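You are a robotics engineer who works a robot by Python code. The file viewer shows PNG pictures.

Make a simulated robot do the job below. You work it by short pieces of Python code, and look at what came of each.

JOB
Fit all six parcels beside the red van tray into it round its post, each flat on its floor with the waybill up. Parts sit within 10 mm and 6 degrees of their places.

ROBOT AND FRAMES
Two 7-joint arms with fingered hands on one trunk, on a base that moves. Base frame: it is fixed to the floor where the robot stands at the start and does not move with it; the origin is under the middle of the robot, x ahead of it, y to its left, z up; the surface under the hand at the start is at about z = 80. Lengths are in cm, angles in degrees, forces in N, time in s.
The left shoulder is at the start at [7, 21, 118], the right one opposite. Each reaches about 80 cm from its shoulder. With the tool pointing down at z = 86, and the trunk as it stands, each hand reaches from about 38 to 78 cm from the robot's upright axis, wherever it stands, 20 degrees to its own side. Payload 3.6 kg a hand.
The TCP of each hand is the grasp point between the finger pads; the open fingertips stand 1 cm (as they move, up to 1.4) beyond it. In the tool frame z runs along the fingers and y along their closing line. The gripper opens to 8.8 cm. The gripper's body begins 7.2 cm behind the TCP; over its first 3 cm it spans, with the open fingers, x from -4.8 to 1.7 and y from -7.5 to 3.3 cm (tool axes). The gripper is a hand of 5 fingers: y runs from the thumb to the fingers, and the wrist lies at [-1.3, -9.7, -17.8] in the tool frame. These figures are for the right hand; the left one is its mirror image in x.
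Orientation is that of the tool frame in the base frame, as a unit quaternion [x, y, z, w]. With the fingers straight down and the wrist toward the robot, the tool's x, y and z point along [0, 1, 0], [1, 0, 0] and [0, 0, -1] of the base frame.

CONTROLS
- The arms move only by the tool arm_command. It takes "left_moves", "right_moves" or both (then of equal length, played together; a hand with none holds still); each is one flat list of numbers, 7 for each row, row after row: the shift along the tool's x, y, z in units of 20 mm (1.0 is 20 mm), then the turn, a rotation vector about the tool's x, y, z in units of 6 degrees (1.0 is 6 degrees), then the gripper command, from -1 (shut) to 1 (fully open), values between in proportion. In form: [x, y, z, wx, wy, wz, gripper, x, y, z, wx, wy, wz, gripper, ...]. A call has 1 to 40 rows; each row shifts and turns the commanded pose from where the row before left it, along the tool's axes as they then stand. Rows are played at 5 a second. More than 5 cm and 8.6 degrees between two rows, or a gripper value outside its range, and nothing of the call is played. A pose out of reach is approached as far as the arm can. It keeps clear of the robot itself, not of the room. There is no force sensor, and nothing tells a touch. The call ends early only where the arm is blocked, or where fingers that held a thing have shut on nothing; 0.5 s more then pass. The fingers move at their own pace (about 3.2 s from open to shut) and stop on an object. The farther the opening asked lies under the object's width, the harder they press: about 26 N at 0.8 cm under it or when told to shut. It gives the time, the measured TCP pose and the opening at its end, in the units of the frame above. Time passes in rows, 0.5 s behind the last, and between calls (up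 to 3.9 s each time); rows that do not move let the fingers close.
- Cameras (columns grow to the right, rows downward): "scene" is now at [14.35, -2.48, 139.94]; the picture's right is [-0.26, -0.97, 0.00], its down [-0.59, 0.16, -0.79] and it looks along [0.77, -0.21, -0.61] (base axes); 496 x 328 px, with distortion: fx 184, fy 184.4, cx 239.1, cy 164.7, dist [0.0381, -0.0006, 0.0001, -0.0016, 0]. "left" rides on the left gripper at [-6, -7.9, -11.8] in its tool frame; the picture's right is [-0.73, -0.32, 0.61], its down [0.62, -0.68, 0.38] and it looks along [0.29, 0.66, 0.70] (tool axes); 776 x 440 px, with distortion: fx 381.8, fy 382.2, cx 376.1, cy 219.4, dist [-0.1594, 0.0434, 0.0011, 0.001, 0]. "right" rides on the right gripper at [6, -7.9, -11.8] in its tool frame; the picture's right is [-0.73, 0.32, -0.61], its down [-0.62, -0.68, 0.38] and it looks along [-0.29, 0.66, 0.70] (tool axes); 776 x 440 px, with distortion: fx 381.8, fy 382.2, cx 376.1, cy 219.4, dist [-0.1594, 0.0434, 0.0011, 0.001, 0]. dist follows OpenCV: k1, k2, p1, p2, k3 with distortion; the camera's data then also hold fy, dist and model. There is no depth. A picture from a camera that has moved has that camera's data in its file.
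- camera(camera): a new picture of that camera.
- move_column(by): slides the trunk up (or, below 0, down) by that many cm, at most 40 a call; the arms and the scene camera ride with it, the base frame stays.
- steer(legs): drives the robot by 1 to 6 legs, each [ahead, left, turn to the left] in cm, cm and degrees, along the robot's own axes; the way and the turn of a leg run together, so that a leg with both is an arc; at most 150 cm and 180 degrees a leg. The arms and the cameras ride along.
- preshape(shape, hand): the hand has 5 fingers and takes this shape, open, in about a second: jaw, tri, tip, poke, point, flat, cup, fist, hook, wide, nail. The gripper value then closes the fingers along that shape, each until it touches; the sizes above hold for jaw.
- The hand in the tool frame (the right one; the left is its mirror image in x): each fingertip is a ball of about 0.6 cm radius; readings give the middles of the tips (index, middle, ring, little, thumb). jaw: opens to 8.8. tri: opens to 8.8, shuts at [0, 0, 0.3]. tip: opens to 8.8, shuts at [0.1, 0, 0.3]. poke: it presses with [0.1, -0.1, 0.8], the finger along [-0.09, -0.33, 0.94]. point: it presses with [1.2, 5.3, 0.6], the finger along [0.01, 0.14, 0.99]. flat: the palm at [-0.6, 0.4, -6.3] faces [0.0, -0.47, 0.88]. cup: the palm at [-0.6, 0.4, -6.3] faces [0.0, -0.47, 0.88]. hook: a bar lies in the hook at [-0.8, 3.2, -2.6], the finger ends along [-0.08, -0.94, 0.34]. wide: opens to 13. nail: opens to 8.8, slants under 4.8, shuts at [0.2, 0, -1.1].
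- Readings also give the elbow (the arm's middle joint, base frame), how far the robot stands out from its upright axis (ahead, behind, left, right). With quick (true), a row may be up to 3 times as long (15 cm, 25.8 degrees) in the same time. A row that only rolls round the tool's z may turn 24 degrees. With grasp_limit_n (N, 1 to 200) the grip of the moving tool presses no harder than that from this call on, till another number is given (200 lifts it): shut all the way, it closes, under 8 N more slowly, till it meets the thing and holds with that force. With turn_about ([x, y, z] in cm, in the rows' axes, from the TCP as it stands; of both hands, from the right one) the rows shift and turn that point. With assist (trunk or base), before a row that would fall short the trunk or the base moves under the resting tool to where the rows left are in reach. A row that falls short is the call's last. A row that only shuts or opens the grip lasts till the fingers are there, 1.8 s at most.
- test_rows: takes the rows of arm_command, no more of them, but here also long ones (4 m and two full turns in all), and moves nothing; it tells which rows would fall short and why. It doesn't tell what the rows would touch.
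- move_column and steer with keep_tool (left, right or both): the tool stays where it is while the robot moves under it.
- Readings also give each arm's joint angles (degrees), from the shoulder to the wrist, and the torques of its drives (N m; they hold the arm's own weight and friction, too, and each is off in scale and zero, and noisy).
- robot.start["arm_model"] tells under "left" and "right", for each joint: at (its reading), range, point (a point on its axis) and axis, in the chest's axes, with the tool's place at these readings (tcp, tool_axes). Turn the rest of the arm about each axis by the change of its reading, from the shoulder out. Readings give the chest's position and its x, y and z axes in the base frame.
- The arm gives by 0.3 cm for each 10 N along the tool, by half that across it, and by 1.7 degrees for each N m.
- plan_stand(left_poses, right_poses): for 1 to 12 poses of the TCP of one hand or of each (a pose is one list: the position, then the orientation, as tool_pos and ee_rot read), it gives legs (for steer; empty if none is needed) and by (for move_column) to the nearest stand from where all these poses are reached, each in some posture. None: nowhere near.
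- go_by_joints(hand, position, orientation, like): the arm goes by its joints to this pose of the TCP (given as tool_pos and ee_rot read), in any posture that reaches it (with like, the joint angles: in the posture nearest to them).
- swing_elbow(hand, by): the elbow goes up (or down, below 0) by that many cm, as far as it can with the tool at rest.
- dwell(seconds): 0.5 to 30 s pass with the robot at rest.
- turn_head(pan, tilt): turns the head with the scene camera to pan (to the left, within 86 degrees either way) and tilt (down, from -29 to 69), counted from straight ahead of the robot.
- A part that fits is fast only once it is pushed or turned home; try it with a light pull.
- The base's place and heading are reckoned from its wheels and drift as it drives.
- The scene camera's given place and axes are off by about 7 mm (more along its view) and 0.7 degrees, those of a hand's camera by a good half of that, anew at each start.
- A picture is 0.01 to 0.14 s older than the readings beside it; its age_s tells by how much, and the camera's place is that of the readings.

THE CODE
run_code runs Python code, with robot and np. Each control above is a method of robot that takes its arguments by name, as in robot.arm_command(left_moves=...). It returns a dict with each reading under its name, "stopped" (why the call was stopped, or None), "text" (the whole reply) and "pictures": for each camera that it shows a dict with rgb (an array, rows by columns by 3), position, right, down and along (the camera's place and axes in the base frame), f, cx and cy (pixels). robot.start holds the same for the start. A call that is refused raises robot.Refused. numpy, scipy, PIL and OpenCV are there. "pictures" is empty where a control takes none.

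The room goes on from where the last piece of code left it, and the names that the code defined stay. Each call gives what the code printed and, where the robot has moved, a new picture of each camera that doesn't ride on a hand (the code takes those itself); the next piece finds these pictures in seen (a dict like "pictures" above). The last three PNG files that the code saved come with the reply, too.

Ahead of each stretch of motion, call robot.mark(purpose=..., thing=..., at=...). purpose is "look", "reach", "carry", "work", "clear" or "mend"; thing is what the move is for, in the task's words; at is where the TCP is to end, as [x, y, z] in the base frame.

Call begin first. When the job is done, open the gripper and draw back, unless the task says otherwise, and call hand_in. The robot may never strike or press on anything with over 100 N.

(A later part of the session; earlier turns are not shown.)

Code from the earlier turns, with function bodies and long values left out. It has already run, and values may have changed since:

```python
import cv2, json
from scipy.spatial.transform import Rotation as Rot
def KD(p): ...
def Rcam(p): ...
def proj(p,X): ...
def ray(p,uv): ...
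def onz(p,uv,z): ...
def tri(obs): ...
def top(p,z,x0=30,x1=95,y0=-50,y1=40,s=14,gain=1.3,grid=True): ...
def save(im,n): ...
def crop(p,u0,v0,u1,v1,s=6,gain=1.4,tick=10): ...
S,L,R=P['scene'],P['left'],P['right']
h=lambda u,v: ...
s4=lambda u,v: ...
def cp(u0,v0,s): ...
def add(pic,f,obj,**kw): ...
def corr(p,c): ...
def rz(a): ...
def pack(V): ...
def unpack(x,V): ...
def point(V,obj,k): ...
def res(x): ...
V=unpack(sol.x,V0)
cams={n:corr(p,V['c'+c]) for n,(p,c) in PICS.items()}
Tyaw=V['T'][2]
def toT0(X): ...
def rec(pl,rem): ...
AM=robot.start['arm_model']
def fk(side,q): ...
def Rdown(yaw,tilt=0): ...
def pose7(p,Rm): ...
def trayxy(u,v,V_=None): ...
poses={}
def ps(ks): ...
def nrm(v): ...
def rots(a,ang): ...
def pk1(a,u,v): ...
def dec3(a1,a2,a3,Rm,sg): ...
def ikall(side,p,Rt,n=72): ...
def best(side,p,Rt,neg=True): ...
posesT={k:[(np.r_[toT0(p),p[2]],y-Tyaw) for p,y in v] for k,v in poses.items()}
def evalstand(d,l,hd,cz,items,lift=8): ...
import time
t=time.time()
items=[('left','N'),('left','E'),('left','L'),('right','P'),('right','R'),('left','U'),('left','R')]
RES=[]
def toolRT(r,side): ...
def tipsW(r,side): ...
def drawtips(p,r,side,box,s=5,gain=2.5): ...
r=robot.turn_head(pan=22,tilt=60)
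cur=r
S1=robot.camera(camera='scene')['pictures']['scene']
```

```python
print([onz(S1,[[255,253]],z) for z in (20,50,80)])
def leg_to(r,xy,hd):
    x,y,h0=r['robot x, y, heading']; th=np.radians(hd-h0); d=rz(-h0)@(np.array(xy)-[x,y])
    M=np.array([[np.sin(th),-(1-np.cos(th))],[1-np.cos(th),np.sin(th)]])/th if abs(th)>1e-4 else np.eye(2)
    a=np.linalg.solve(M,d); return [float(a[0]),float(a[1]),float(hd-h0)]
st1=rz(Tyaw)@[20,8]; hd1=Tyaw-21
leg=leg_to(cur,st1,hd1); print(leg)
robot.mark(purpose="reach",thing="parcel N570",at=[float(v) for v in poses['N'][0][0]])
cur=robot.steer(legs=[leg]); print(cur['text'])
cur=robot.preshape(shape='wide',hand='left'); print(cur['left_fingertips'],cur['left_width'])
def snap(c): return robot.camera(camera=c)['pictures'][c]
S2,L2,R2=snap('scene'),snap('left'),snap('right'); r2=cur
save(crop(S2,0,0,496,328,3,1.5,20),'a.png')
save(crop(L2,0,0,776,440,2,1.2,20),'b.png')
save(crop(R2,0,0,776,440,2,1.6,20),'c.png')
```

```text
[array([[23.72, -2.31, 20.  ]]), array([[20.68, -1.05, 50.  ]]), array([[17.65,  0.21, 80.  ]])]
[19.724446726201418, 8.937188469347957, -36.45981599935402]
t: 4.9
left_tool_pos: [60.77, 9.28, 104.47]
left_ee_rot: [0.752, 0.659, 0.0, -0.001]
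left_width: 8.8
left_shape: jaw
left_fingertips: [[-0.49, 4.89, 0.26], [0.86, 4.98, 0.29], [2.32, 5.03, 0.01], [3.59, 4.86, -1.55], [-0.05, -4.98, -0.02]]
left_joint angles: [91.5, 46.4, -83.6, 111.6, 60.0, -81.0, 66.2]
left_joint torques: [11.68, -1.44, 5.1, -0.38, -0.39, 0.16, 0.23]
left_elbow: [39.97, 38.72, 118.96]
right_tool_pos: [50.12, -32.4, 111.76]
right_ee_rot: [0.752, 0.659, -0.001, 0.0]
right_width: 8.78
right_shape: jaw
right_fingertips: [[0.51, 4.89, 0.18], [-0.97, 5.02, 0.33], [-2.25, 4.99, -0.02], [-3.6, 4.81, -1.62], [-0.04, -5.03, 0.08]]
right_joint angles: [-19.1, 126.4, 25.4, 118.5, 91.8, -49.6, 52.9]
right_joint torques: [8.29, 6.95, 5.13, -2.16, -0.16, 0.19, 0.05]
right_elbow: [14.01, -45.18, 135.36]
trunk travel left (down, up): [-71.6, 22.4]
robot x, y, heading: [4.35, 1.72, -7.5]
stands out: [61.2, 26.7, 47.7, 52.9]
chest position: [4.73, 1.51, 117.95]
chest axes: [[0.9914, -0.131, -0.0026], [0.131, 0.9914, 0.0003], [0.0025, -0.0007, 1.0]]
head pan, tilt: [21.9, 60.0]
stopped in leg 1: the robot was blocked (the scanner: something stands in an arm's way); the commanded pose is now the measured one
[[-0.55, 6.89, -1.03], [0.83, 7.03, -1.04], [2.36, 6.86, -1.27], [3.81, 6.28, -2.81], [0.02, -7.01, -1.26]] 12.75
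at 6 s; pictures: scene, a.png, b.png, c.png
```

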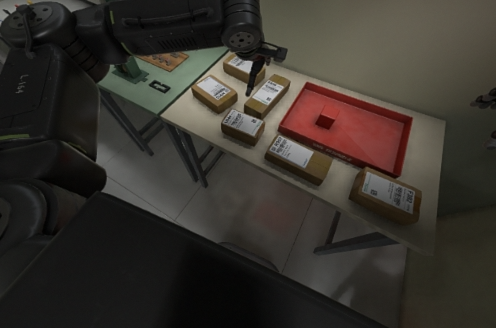

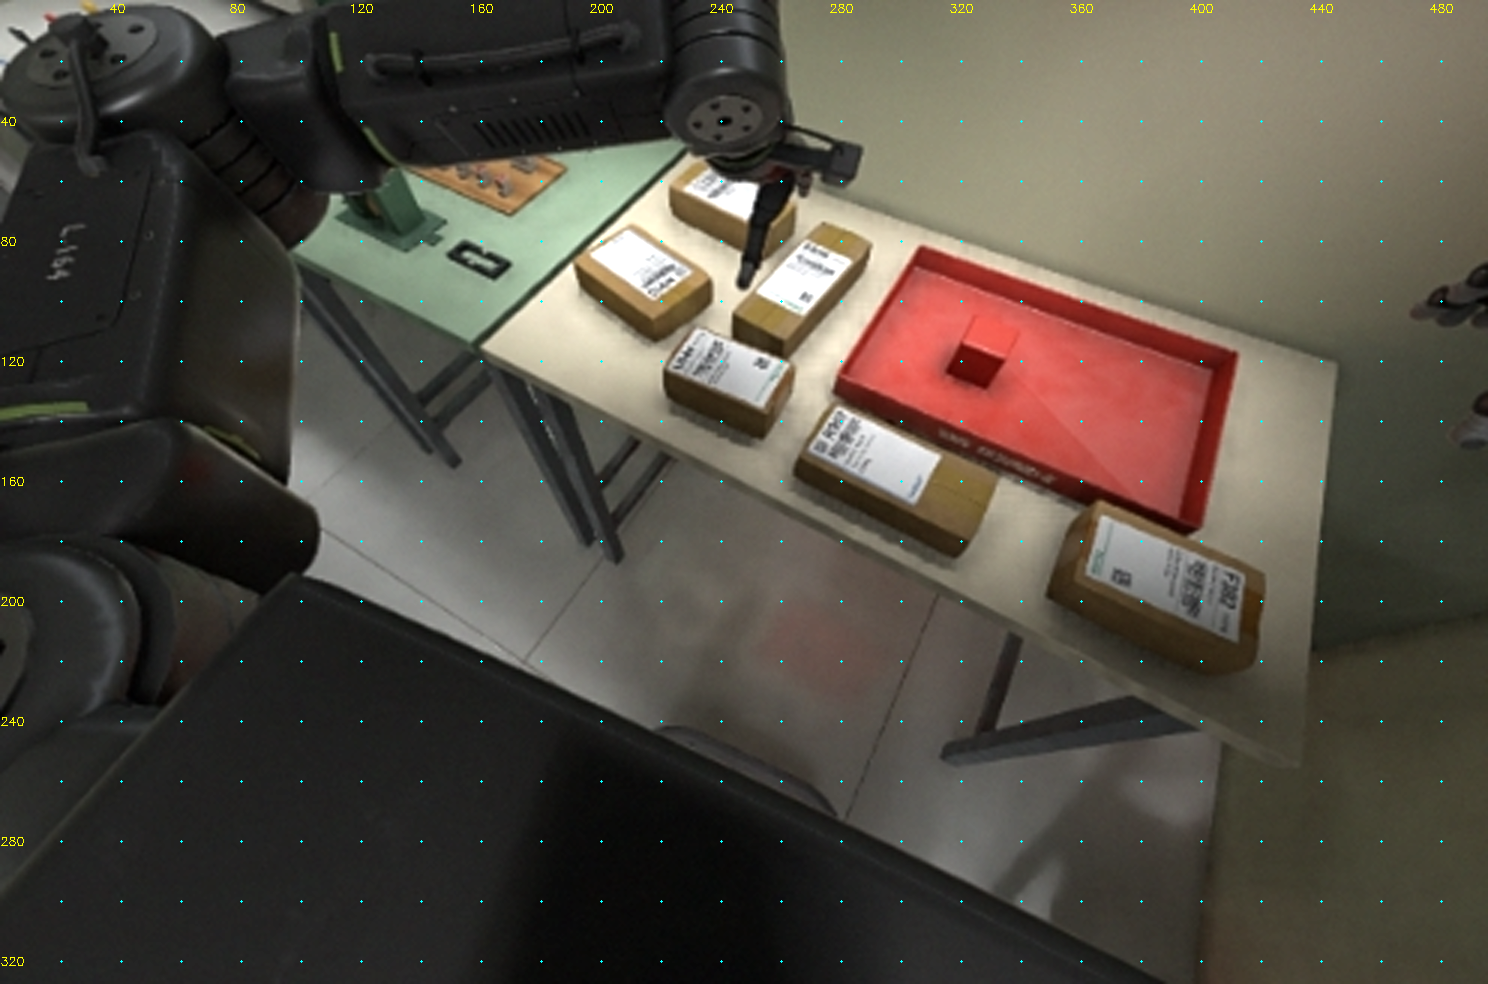

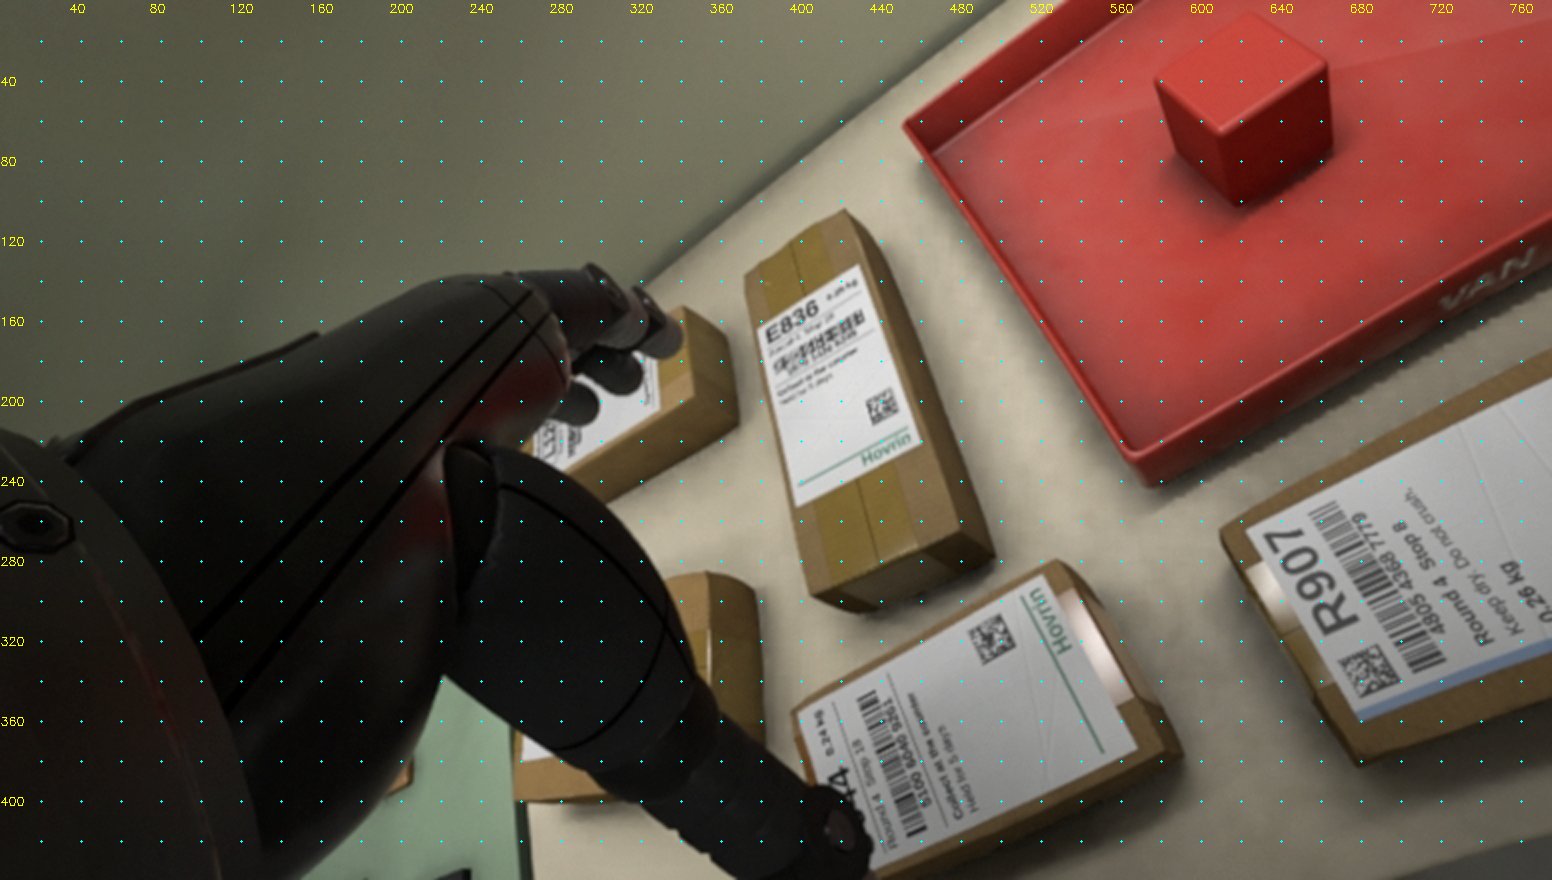

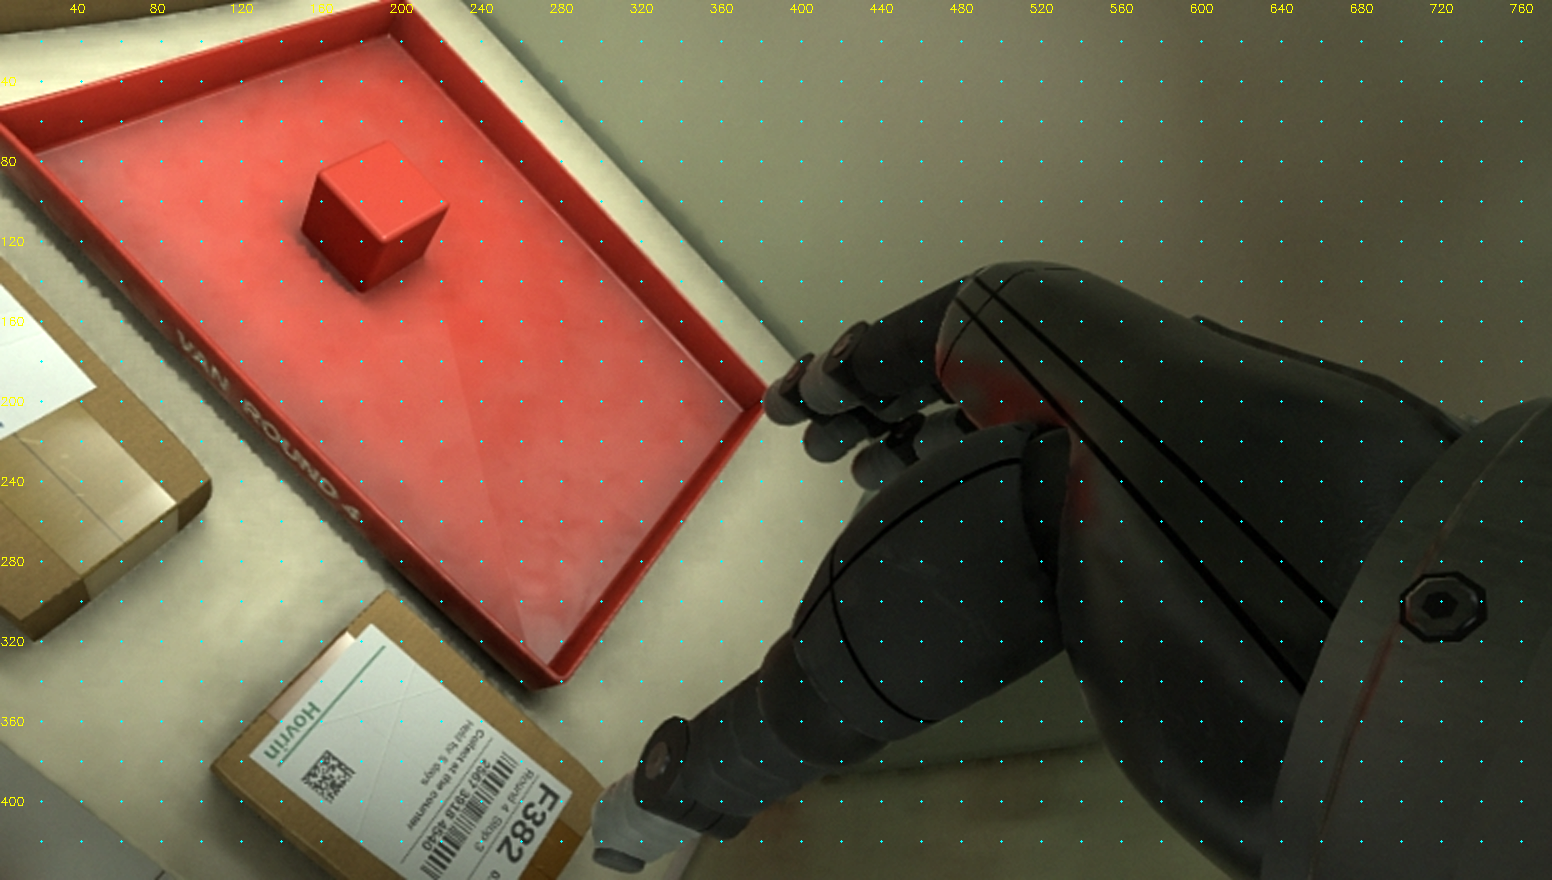

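```python
robot.mark(purpose="look",thing="what stands in the arm's way",at=cur['right_tool_pos'])
cur=robot.turn_head(pan=-75,tilt=25)
S3=snap('scene')
save(crop(S3,0,0,496,328,3,1.8,20),'a.png')
print(cur['right_elbow'],cur['head pan, tilt'])
```

```text
[14.01, -45.18, 135.36] [-75.0, 25.1]
at 8 s; pictures: scene, a.png
```

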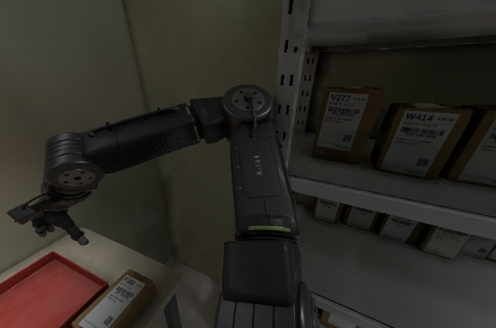

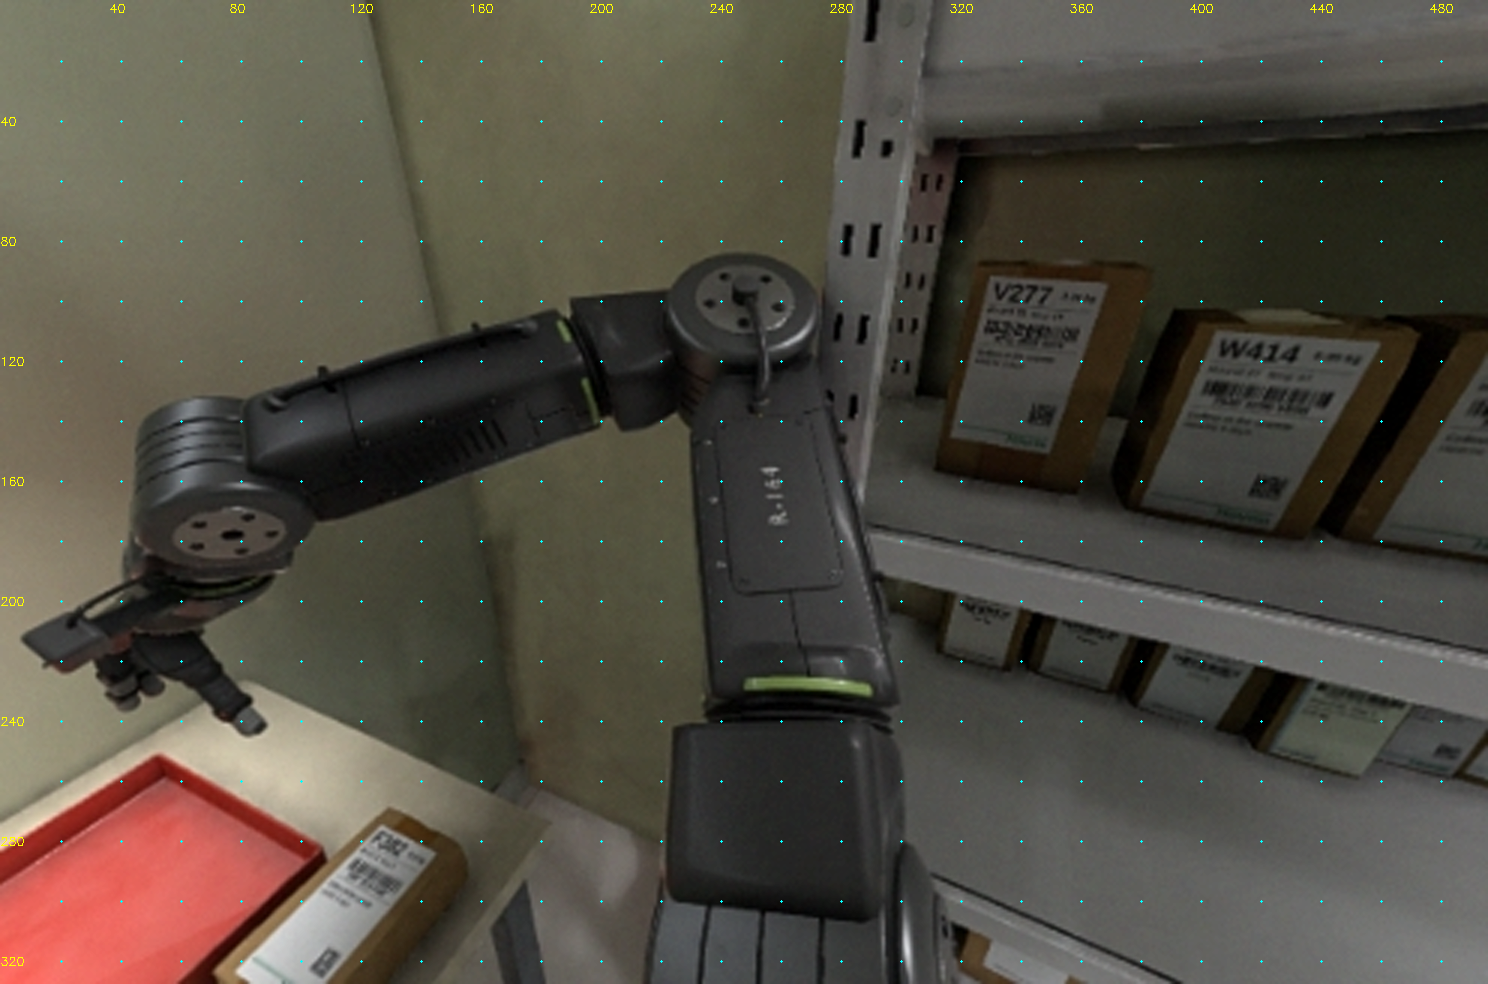

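```python
S3c=corr(S3,V['cscene']); c0=toT0(S3c['position']); print('cam',c0,S3c['position'][2],'elbow',toT0(cur['right_elbow']),'base',toT0(cur['robot x, y, heading']))
f=cp(0,0,3)
for n,uv in dict(front_l=(846,10),front_l2=(822,270),front_m=(893,10),front_r=(930,10),front_r2=(866,500),back_r=(958,160),back_r2=(917,390),corner=(375,10),corner2=(520,760)).items():
    d=toT0(ray(S3c,f(*uv))[0]); print(n,[c0+d*(l-c0[1])/d[1] for l in(-42,-48,-80)])
for z in (110,115,120): print(z,toT0(onz(S3c,[f(872,530),f(1487,660),f(880,394),f(1120,418)],z)).tolist())
print('floor',toT0(onz(S3c,[f(530,790),f(660,838)],0)))
def elb(d,l,hd,cz,side,k):
    o=[]
    for p,y in posesT[k]:
        q=np.r_[rz(-hd)@(p[:2]-[d,l]),p[2]-cz]; m,Q,E=best(side,q,Rdown(y-hd))
        o.append(None if E is None else np.round(np.r_[rz(hd)@E[:2]+[d,l],E[2]+cz]))
    return o
for st in [(20,12,-20,118),(21,12,-20,116),(21,13,-22,118),(22,12,-20,118),(20,14,-24,118),(21,15,-24,116),(12,8,0,118),(12,10,-5,118),(10,8,-3,118),(12,12,0,118),(14,10,0,120),(14,14,-8,118),(16,14,-15,120)]:
    print(st,np.round(evalstand(*st,items)),np.array(st[:2])+rz(st[2])@[15.6,-45],elb(*st,'right','P'))
```

```text
cam [13.04 -5.62] 142.2920025664625 elbow [ 25.55 -39.81] base [3.73 2.82]
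front_l [array([ 21.87, -42.  ]), array([ 23.32, -48.  ]), array([ 31.08, -80.  ])]
front_l2 [array([ 21.83, -42.  ]), array([ 23.28, -48.  ]), array([ 31.01, -80.  ])]
front_m [array([ 19.5, -42. ]), array([ 20.56, -48.  ]), array([ 26.24, -80.  ])]
front_r [array([ 17.72, -42.  ]), array([ 18.49, -48.  ]), array([ 22.61, -80.  ])]
front_r2 [array([ 17.18, -42.  ]), array([ 17.86, -48.  ]), array([ 21.5, -80. ])]
back_r [array([ 15.16, -42.  ]), array([ 15.51, -48.  ]), array([ 17.37, -80.  ])]
back_r2 [array([ 15.1, -42. ]), array([ 15.44, -48.  ]), array([ 17.25, -80.  ])]
corner [array([ 54.66, -42.  ]), array([ 61.53, -48.  ]), array([ 98.13, -80.  ])]
corner2 [array([ 55.57, -42.  ]), array([ 62.58, -48.  ]), array([ 99.99, -80.  ])]
110 [[18.778090972757425, -66.61181973437674], [-30.966219419537243, -66.06576261844008], [27.582159827377563, -130.19277885123623], [-17.202408249652176, -132.47576649138765]]
115 [[17.890280977906976, -57.16761295673674], [-24.15176469885753, -56.70610574054892], [25.33115335121571, -110.9038808089404], [-12.519102122429434, -112.83337726571713]]
120 [[17.00247098305653, -47.72340617909674], [-17.33730997817782, -47.34644886265775], [23.080146875053853, -91.61498276664456], [-7.8357959952066905, -93.19098804004659]]
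floor [[100.92 -82.28]
 [ 61.32 -85.  ]]
(20, 12, -20, 118) [ 22.  23.  21. -99.  41.  19.  13.  12.  14.  28. -99.  19.   3.  14.] [ 19.27 -35.62] [array([ 26., -40., 115.]), array([ 49., -11., 109.])]
(21, 12, -20, 116) [ 19.  21.  20.   4.  34.  23.  10.  16.  12.  27. -99.  18.   1.  14.] [ 20.27 -35.62] [array([ 26., -40., 114.]), array([ 50., -14., 108.])]
(21, 13, -22, 118) [ 18.  21.  23.  -7.  37.  23.  14.  13.  13.  29. -99.  18.   2.  13.] [ 18.61 -34.57] [array([ 25., -39., 115.]), array([ 49., -12., 109.])]
(22, 12, -20, 118) [ 19.  21.  23.   8.  36.  23.   9.  17.  11.  26. -99.  18.   1.  13.] [ 21.27 -35.62] [array([ 27., -40., 115.]), array([ 50., -14., 109.])]
(20, 14, -24, 118) [ 18.  21.  23. -99.  41.  20.  18.   6.  14.  30. -99.  18.   3.  13.] [ 15.95 -33.45] [array([ 24., -38., 114.]), array([ 47.,  -8., 109.])]
(21, 15, -24, 116) [ 14.  19.  23. -99.  44.  23.  16.  13.  12.  29. -99.  18.   4.  13.] [ 16.95 -32.45] [array([ 24., -37., 114.]), array([ 48., -11., 108.])]
(12, 8, 0, 118) [ 39. -99. -99. -99. -99. -99.  12.  13.  12.  25.  11. -99.  14.  16.] [ 27.6 -37. ] [array([ 29., -42., 115.]), array([ 49., -10., 112.])]
(12, 10, -5, 118) [ 37. -99. -99. -99. -99. -99.  16. -99.  14.  28.   7. -99.  13.  18.] [ 23.62 -36.19] [array([ 27., -40., 115.]), None]
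(10, 8, -3, 118) [ 40. -99. -99. -99. -99. -99.  18. -99.  16.  28.  13. -99.  13.  18.] [ 23.22 -37.75] [array([ 28., -41., 115.]), None]
(12, 12, 0, 118) [ 37. -99. -99. -99. -99. -99.  15.  21.  13.  27.  11. -99.  14.   9.] [ 27.6 -33. ] [array([ 26., -39., 115.]), array([ 49., -10., 112.])]
(14, 10, 0, 120) [ 39. -99. -99. -99. -99. -99.  11.  27.   9.  25.   8. -99.  11.  13.] [ 29.6 -35. ] [array([ 28., -41., 116.]), array([ 51., -13., 113.])]
(14, 14, -8, 118) [ 34.   6.  16. -99.  19. -99.  18.  15.  14.  28.   1. -99.  11.  16.] [ 23.19 -32.73] [array([ 25., -38., 115.]), array([ 48.,  -8., 113.])]
(16, 14, -15, 120) [ 28.  27.  21. -99.  37. -99.  20.  -2.  14.  29. -99.  15.   7.  18.] [ 19.42 -33.5 ] [array([ 25., -37., 115.]), array([ 46.,  -4., 112.])]
at 8 s; pictures: none, as the robot has not moved
```

```python
st=(23,11,-20,118); print(np.round(evalstand(*st,items)))
mid=rz(Tyaw)@[14,9]; h0=cur['robot x, y, heading'][2]
l1=leg_to(cur,mid,h0); l2=leg_to({'robot x, y, heading':[mid[0],mid[1],h0]},rz(Tyaw)@st[:2],Tyaw+st[2]); print(l1,l2)
robot.mark(purpose="reach",thing="parcel N570",at=[float(v) for v in poses['N'][0][0]])
cur=robot.steer(legs=[l1,l2]); print(cur['stopped'],cur['robot x, y, heading'],toT0(cur['robot x, y, heading']))
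S4=snap('scene'); save(crop(S4,0,0,496,328,2,1.8,20),'c.png')
if not cur['stopped']:
    cur=robot.turn_head(pan=22,tilt=55); print(cur['text'])
    S5,L5,R5=snap('scene'),snap('left'),snap('right'); r5=cur
    save(crop(S5,0,0,496,328,3,1.5,20),'a.png')
    save(crop(L5,0,0,776,440,2,1.2,20),'b.png')
```

```text
[ 19.  20.  23.  20.  42.  27.   7.  18.   9.  25. -99.  17. -99.  12.]
[11.023142911441465, 4.701515114510285, 0.0] [8.827945300414312, 2.9621693758471475, -27.95981599935402]
stopped in leg 2: the robot was blocked (the scanner: something stands in an arm's way); the commanded pose is now the measured one [22.97, 5.07, -29.9] [20.79 11.01]
at 15 s; pictures: scene, c.png
```

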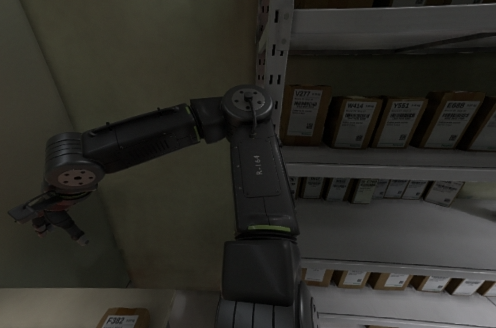

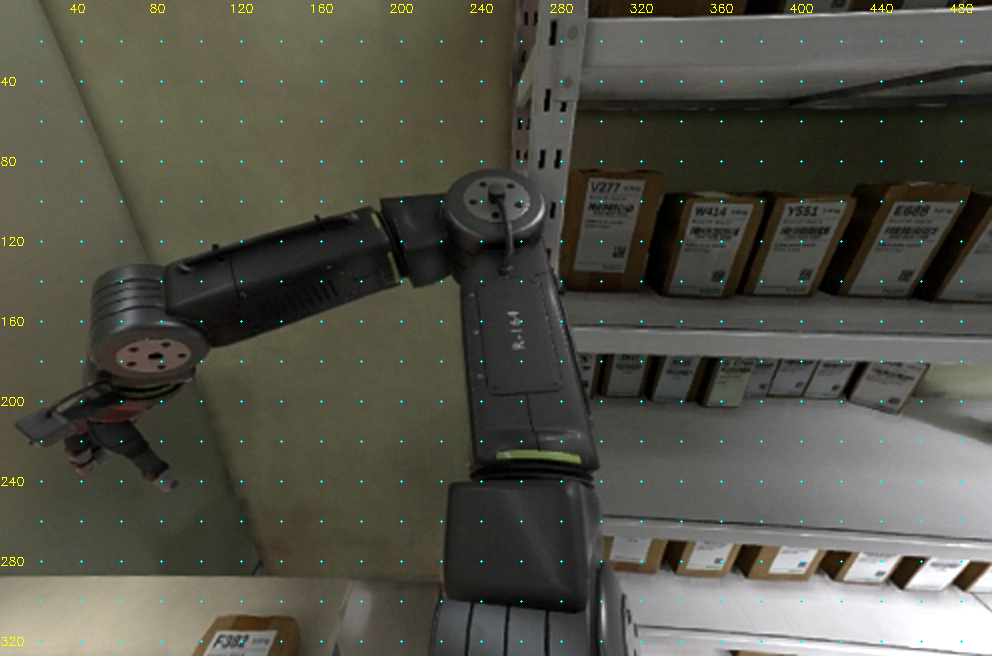

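```python
S4c=corr(S4,V['cscene']); f3=cp(0,0,3); f2=cp(0,0,2)
for n,a,b in [('slot1',(871,18),(553,33)),('slot2',(859,138),(548,100)),('slot2b',(887,148),(564,106)),('slot3a',(847,239),(542,159)),('slot3b',(875,241),(558,160)),('V277 lab',(987,276),(589,178)),('W414 lab',(1211,333),(693,205))]:
    X,e=tri([(S3c,f3(*a)),(S4c,f2(*b))]); print(n,toT0(X),X[2],e)
print('elbows',toT0(cur['right_elbow']),toT0(cur['left_elbow']),cur['stands out'])
print(cur['text'])
for st in [(20.8,11,-14.4,118),(20.8,11,-14.4,112),(24,11,-14.4,118),(25,11,-14.4,118),(26,11,-14.4,118),(26,10,-14.4,118),(26,11,-16,118),(26,11,-14.4,121),(25,12,-18,118)]: print(st,np.round(evalstand(*st,items))[:6],np.array(st[:2])+rz(st[2])@[15.6,-45])
```

```text
slot1 [ 20.39 -41.22] 151.4898172331804 [array([-0. ,  0.2]), array([ 0. , -0.1])]
slot2 [ 20.31 -41.26] 146.63833558641622 [array([ 0., -0.]), array([-0.,  0.])]
slot2b [ 18.76 -41.25] 146.15909625704816 [array([ 0. , -0.2]), array([-0. ,  0.2])]
slot3a [ 20.38 -41.4 ] 141.75650815548346 [array([-0. ,  0.2]), array([ 0. , -0.2])]
slot3b [ 18.77 -41.42] 141.68284035992883 [array([-0. ,  0.2]), array([ 0. , -0.2])]
V277 lab [ 12.4  -53.18] 139.38164488696287 [array([ 0. , -0.1]), array([-0. ,  0.1])]
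W414 lab [ -0.81 -51.13] 136.50338383256624 [array([-0.1,  0.4]), array([ 0. , -0.3])]
elbows [ 24.64 -36.76] [60.25 43.43] [63.0, 26.7, 47.7, 52.9]
t: 14.6
left_tool_pos: [77.92, -9.49, 104.54]
left_ee_rot: [0.866, 0.501, 0.0, -0.002]
left_width: 12.94
left_shape: wide
left_fingertips: [[-0.47, 6.97, -1.25], [0.91, 7.1, -1.2], [2.27, 7.06, -1.37], [3.83, 6.6, -3.17], [-0.04, -7.07, -1.32]]
left_joint angles: [91.5, 46.4, -83.6, 111.6, 60.0, -81.0, 66.2]
left_joint torques: [11.66, -1.54, 5.19, -0.44, -0.4, 0.18, 0.24]
left_elbow: [69.65, 25.8, 118.77]
right_tool_pos: [51.87, -43.94, 111.88]
right_ee_rot: [0.866, 0.5, 0.0, -0.001]
right_width: 8.78
right_shape: jaw
right_fingertips: [[0.51, 4.89, 0.18], [-0.97, 5.02, 0.33], [-2.25, 4.99, -0.02], [-3.6, 4.81, -1.62], [-0.04, -5.03, 0.08]]
right_joint angles: [-19.1, 126.4, 25.4, 118.5, 91.8, -49.6, 52.9]
right_joint torques: [8.37, 6.9, 5.13, -2.21, -0.18, 0.18, 0.05]
right_elbow: [13.95, -42.0, 135.18]
trunk travel left (down, up): [-71.6, 22.4]
robot x, y, heading: [22.97, 5.07, -29.9]
stands out: [63.0, 26.7, 47.7, 52.9]
chest position: [23.03, 4.72, 117.94]
chest axes: [[0.8661, -0.4999, -0.0026], [0.4999, 0.8661, 0.0004], [0.002, -0.0016, 1.0]]
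head pan, tilt: [-75.0, 25.1]
stopped in leg 2: the robot was blocked (the scanner: something stands in an arm's way); the commanded pose is now the measured one
(20.8, 11, -14.4, 118) [ 23.  23.  24. -99.  41.  11.] [ 24.72 -36.47]
(20.8, 11, -14.4, 112) [ 21.  20.  19. -99.  32.  16.] [ 24.72 -36.47]
(24, 11, -14.4, 118) [18. 20. 23.  8. 38. 18.] [ 27.92 -36.47]
(25, 11, -14.4, 118) [16. 19. 24. 12. 36. 19.] [ 28.92 -36.47]
(26, 11, -14.4, 118) [15. 19. 25. 14. 36. 20.] [ 29.92 -36.47]
(26, 10, -14.4, 118) [17. 19. 24. 16. 36. 22.] [ 29.92 -37.47]
(26, 11, -16, 118) [15. 18. 25. 16. 38. 23.] [ 28.59 -36.56]
(26, 11, -14.4, 121) [17. 20. 27. 11. 44. 18.] [ 29.92 -36.47]
(25, 12, -18, 118) [14. 18. 25. 17. 42. 23.] [ 25.93 -35.62]
at 15 s; pictures: none, as the robot has not moved
```

```python
l1=leg_to(cur,rz(Tyaw)@[26,11],cur['robot x, y, heading'][2]); print(l1)
robot.mark(purpose="reach",thing="parcel N570",at=[float(v) for v in poses['N'][0][0]])
cur=robot.steer(legs=[l1]); print(cur['stopped'],cur['robot x, y, heading'],toT0(cur['robot x, y, heading']))
robot.mark(purpose="look",thing="parcels and red van tray",at=cur['left_tool_pos'])
cur=robot.turn_head(pan=18,tilt=55); print(cur['text'])
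S5,L5,R5=snap('scene'),snap('left'),snap('right'); r5=cur
save(crop(S5,0,0,496,328,3,1.5,20),'a.png')
save(crop(L5,0,0,776,440,2,1.2,20),'b.png')
save(crop(R5,0,0,776,440,2,1.6,20),'c.png')
```

```text
[5.0502751872981335, 1.2906611787027638, 0.0]
None [27.95, 3.46, -30.1] [26.02 10.79]
t: 18.4
left_tool_pos: [82.96, -10.89, 104.61]
left_ee_rot: [0.866, 0.501, 0.0, -0.002]
left_width: 12.94
left_shape: wide
left_fingertips: [[-0.47, 6.97, -1.25], [0.91, 7.1, -1.2], [2.27, 7.06, -1.37], [3.83, 6.6, -3.17], [-0.04, -7.07, -1.32]]
left_joint angles: [91.5, 46.4, -83.6, 111.6, 60.0, -81.0, 66.2]
left_joint torques: [11.66, -1.67, 5.12, -0.32, -0.39, 0.18, 0.23]
left_elbow: [74.84, 24.1, 118.97]
right_tool_pos: [57.1, -45.18, 111.91]
right_ee_rot: [0.866, 0.5, 0.0, -0.001]
right_width: 8.78
right_shape: jaw
right_fingertips: [[0.51, 4.89, 0.18], [-0.97, 5.02, 0.33], [-2.25, 4.99, -0.02], [-3.6, 4.81, -1.62], [-0.04, -5.03, 0.08]]
right_joint angles: [-19.1, 126.4, 25.4, 118.5, 91.8, -49.6, 52.9]
right_joint torques: [8.37, 7.1, 5.07, -2.14, -0.17, 0.19, 0.07]
right_elbow: [19.31, -43.38, 135.43]
trunk travel left (down, up): [-71.6, 22.4]
robot x, y, heading: [27.95, 3.46, -30.1]
stands out: [63.0, 26.7, 47.7, 52.9]
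chest position: [28.22, 3.51, 117.93]
chest axes: [[0.8663, -0.4995, -0.0026], [0.4995, 0.8663, 0.0003], [0.0021, -0.0016, 1.0]]
head pan, tilt: [18.0, 55.0]
at 18 s; pictures: scene, a.png, b.png, c.png
```

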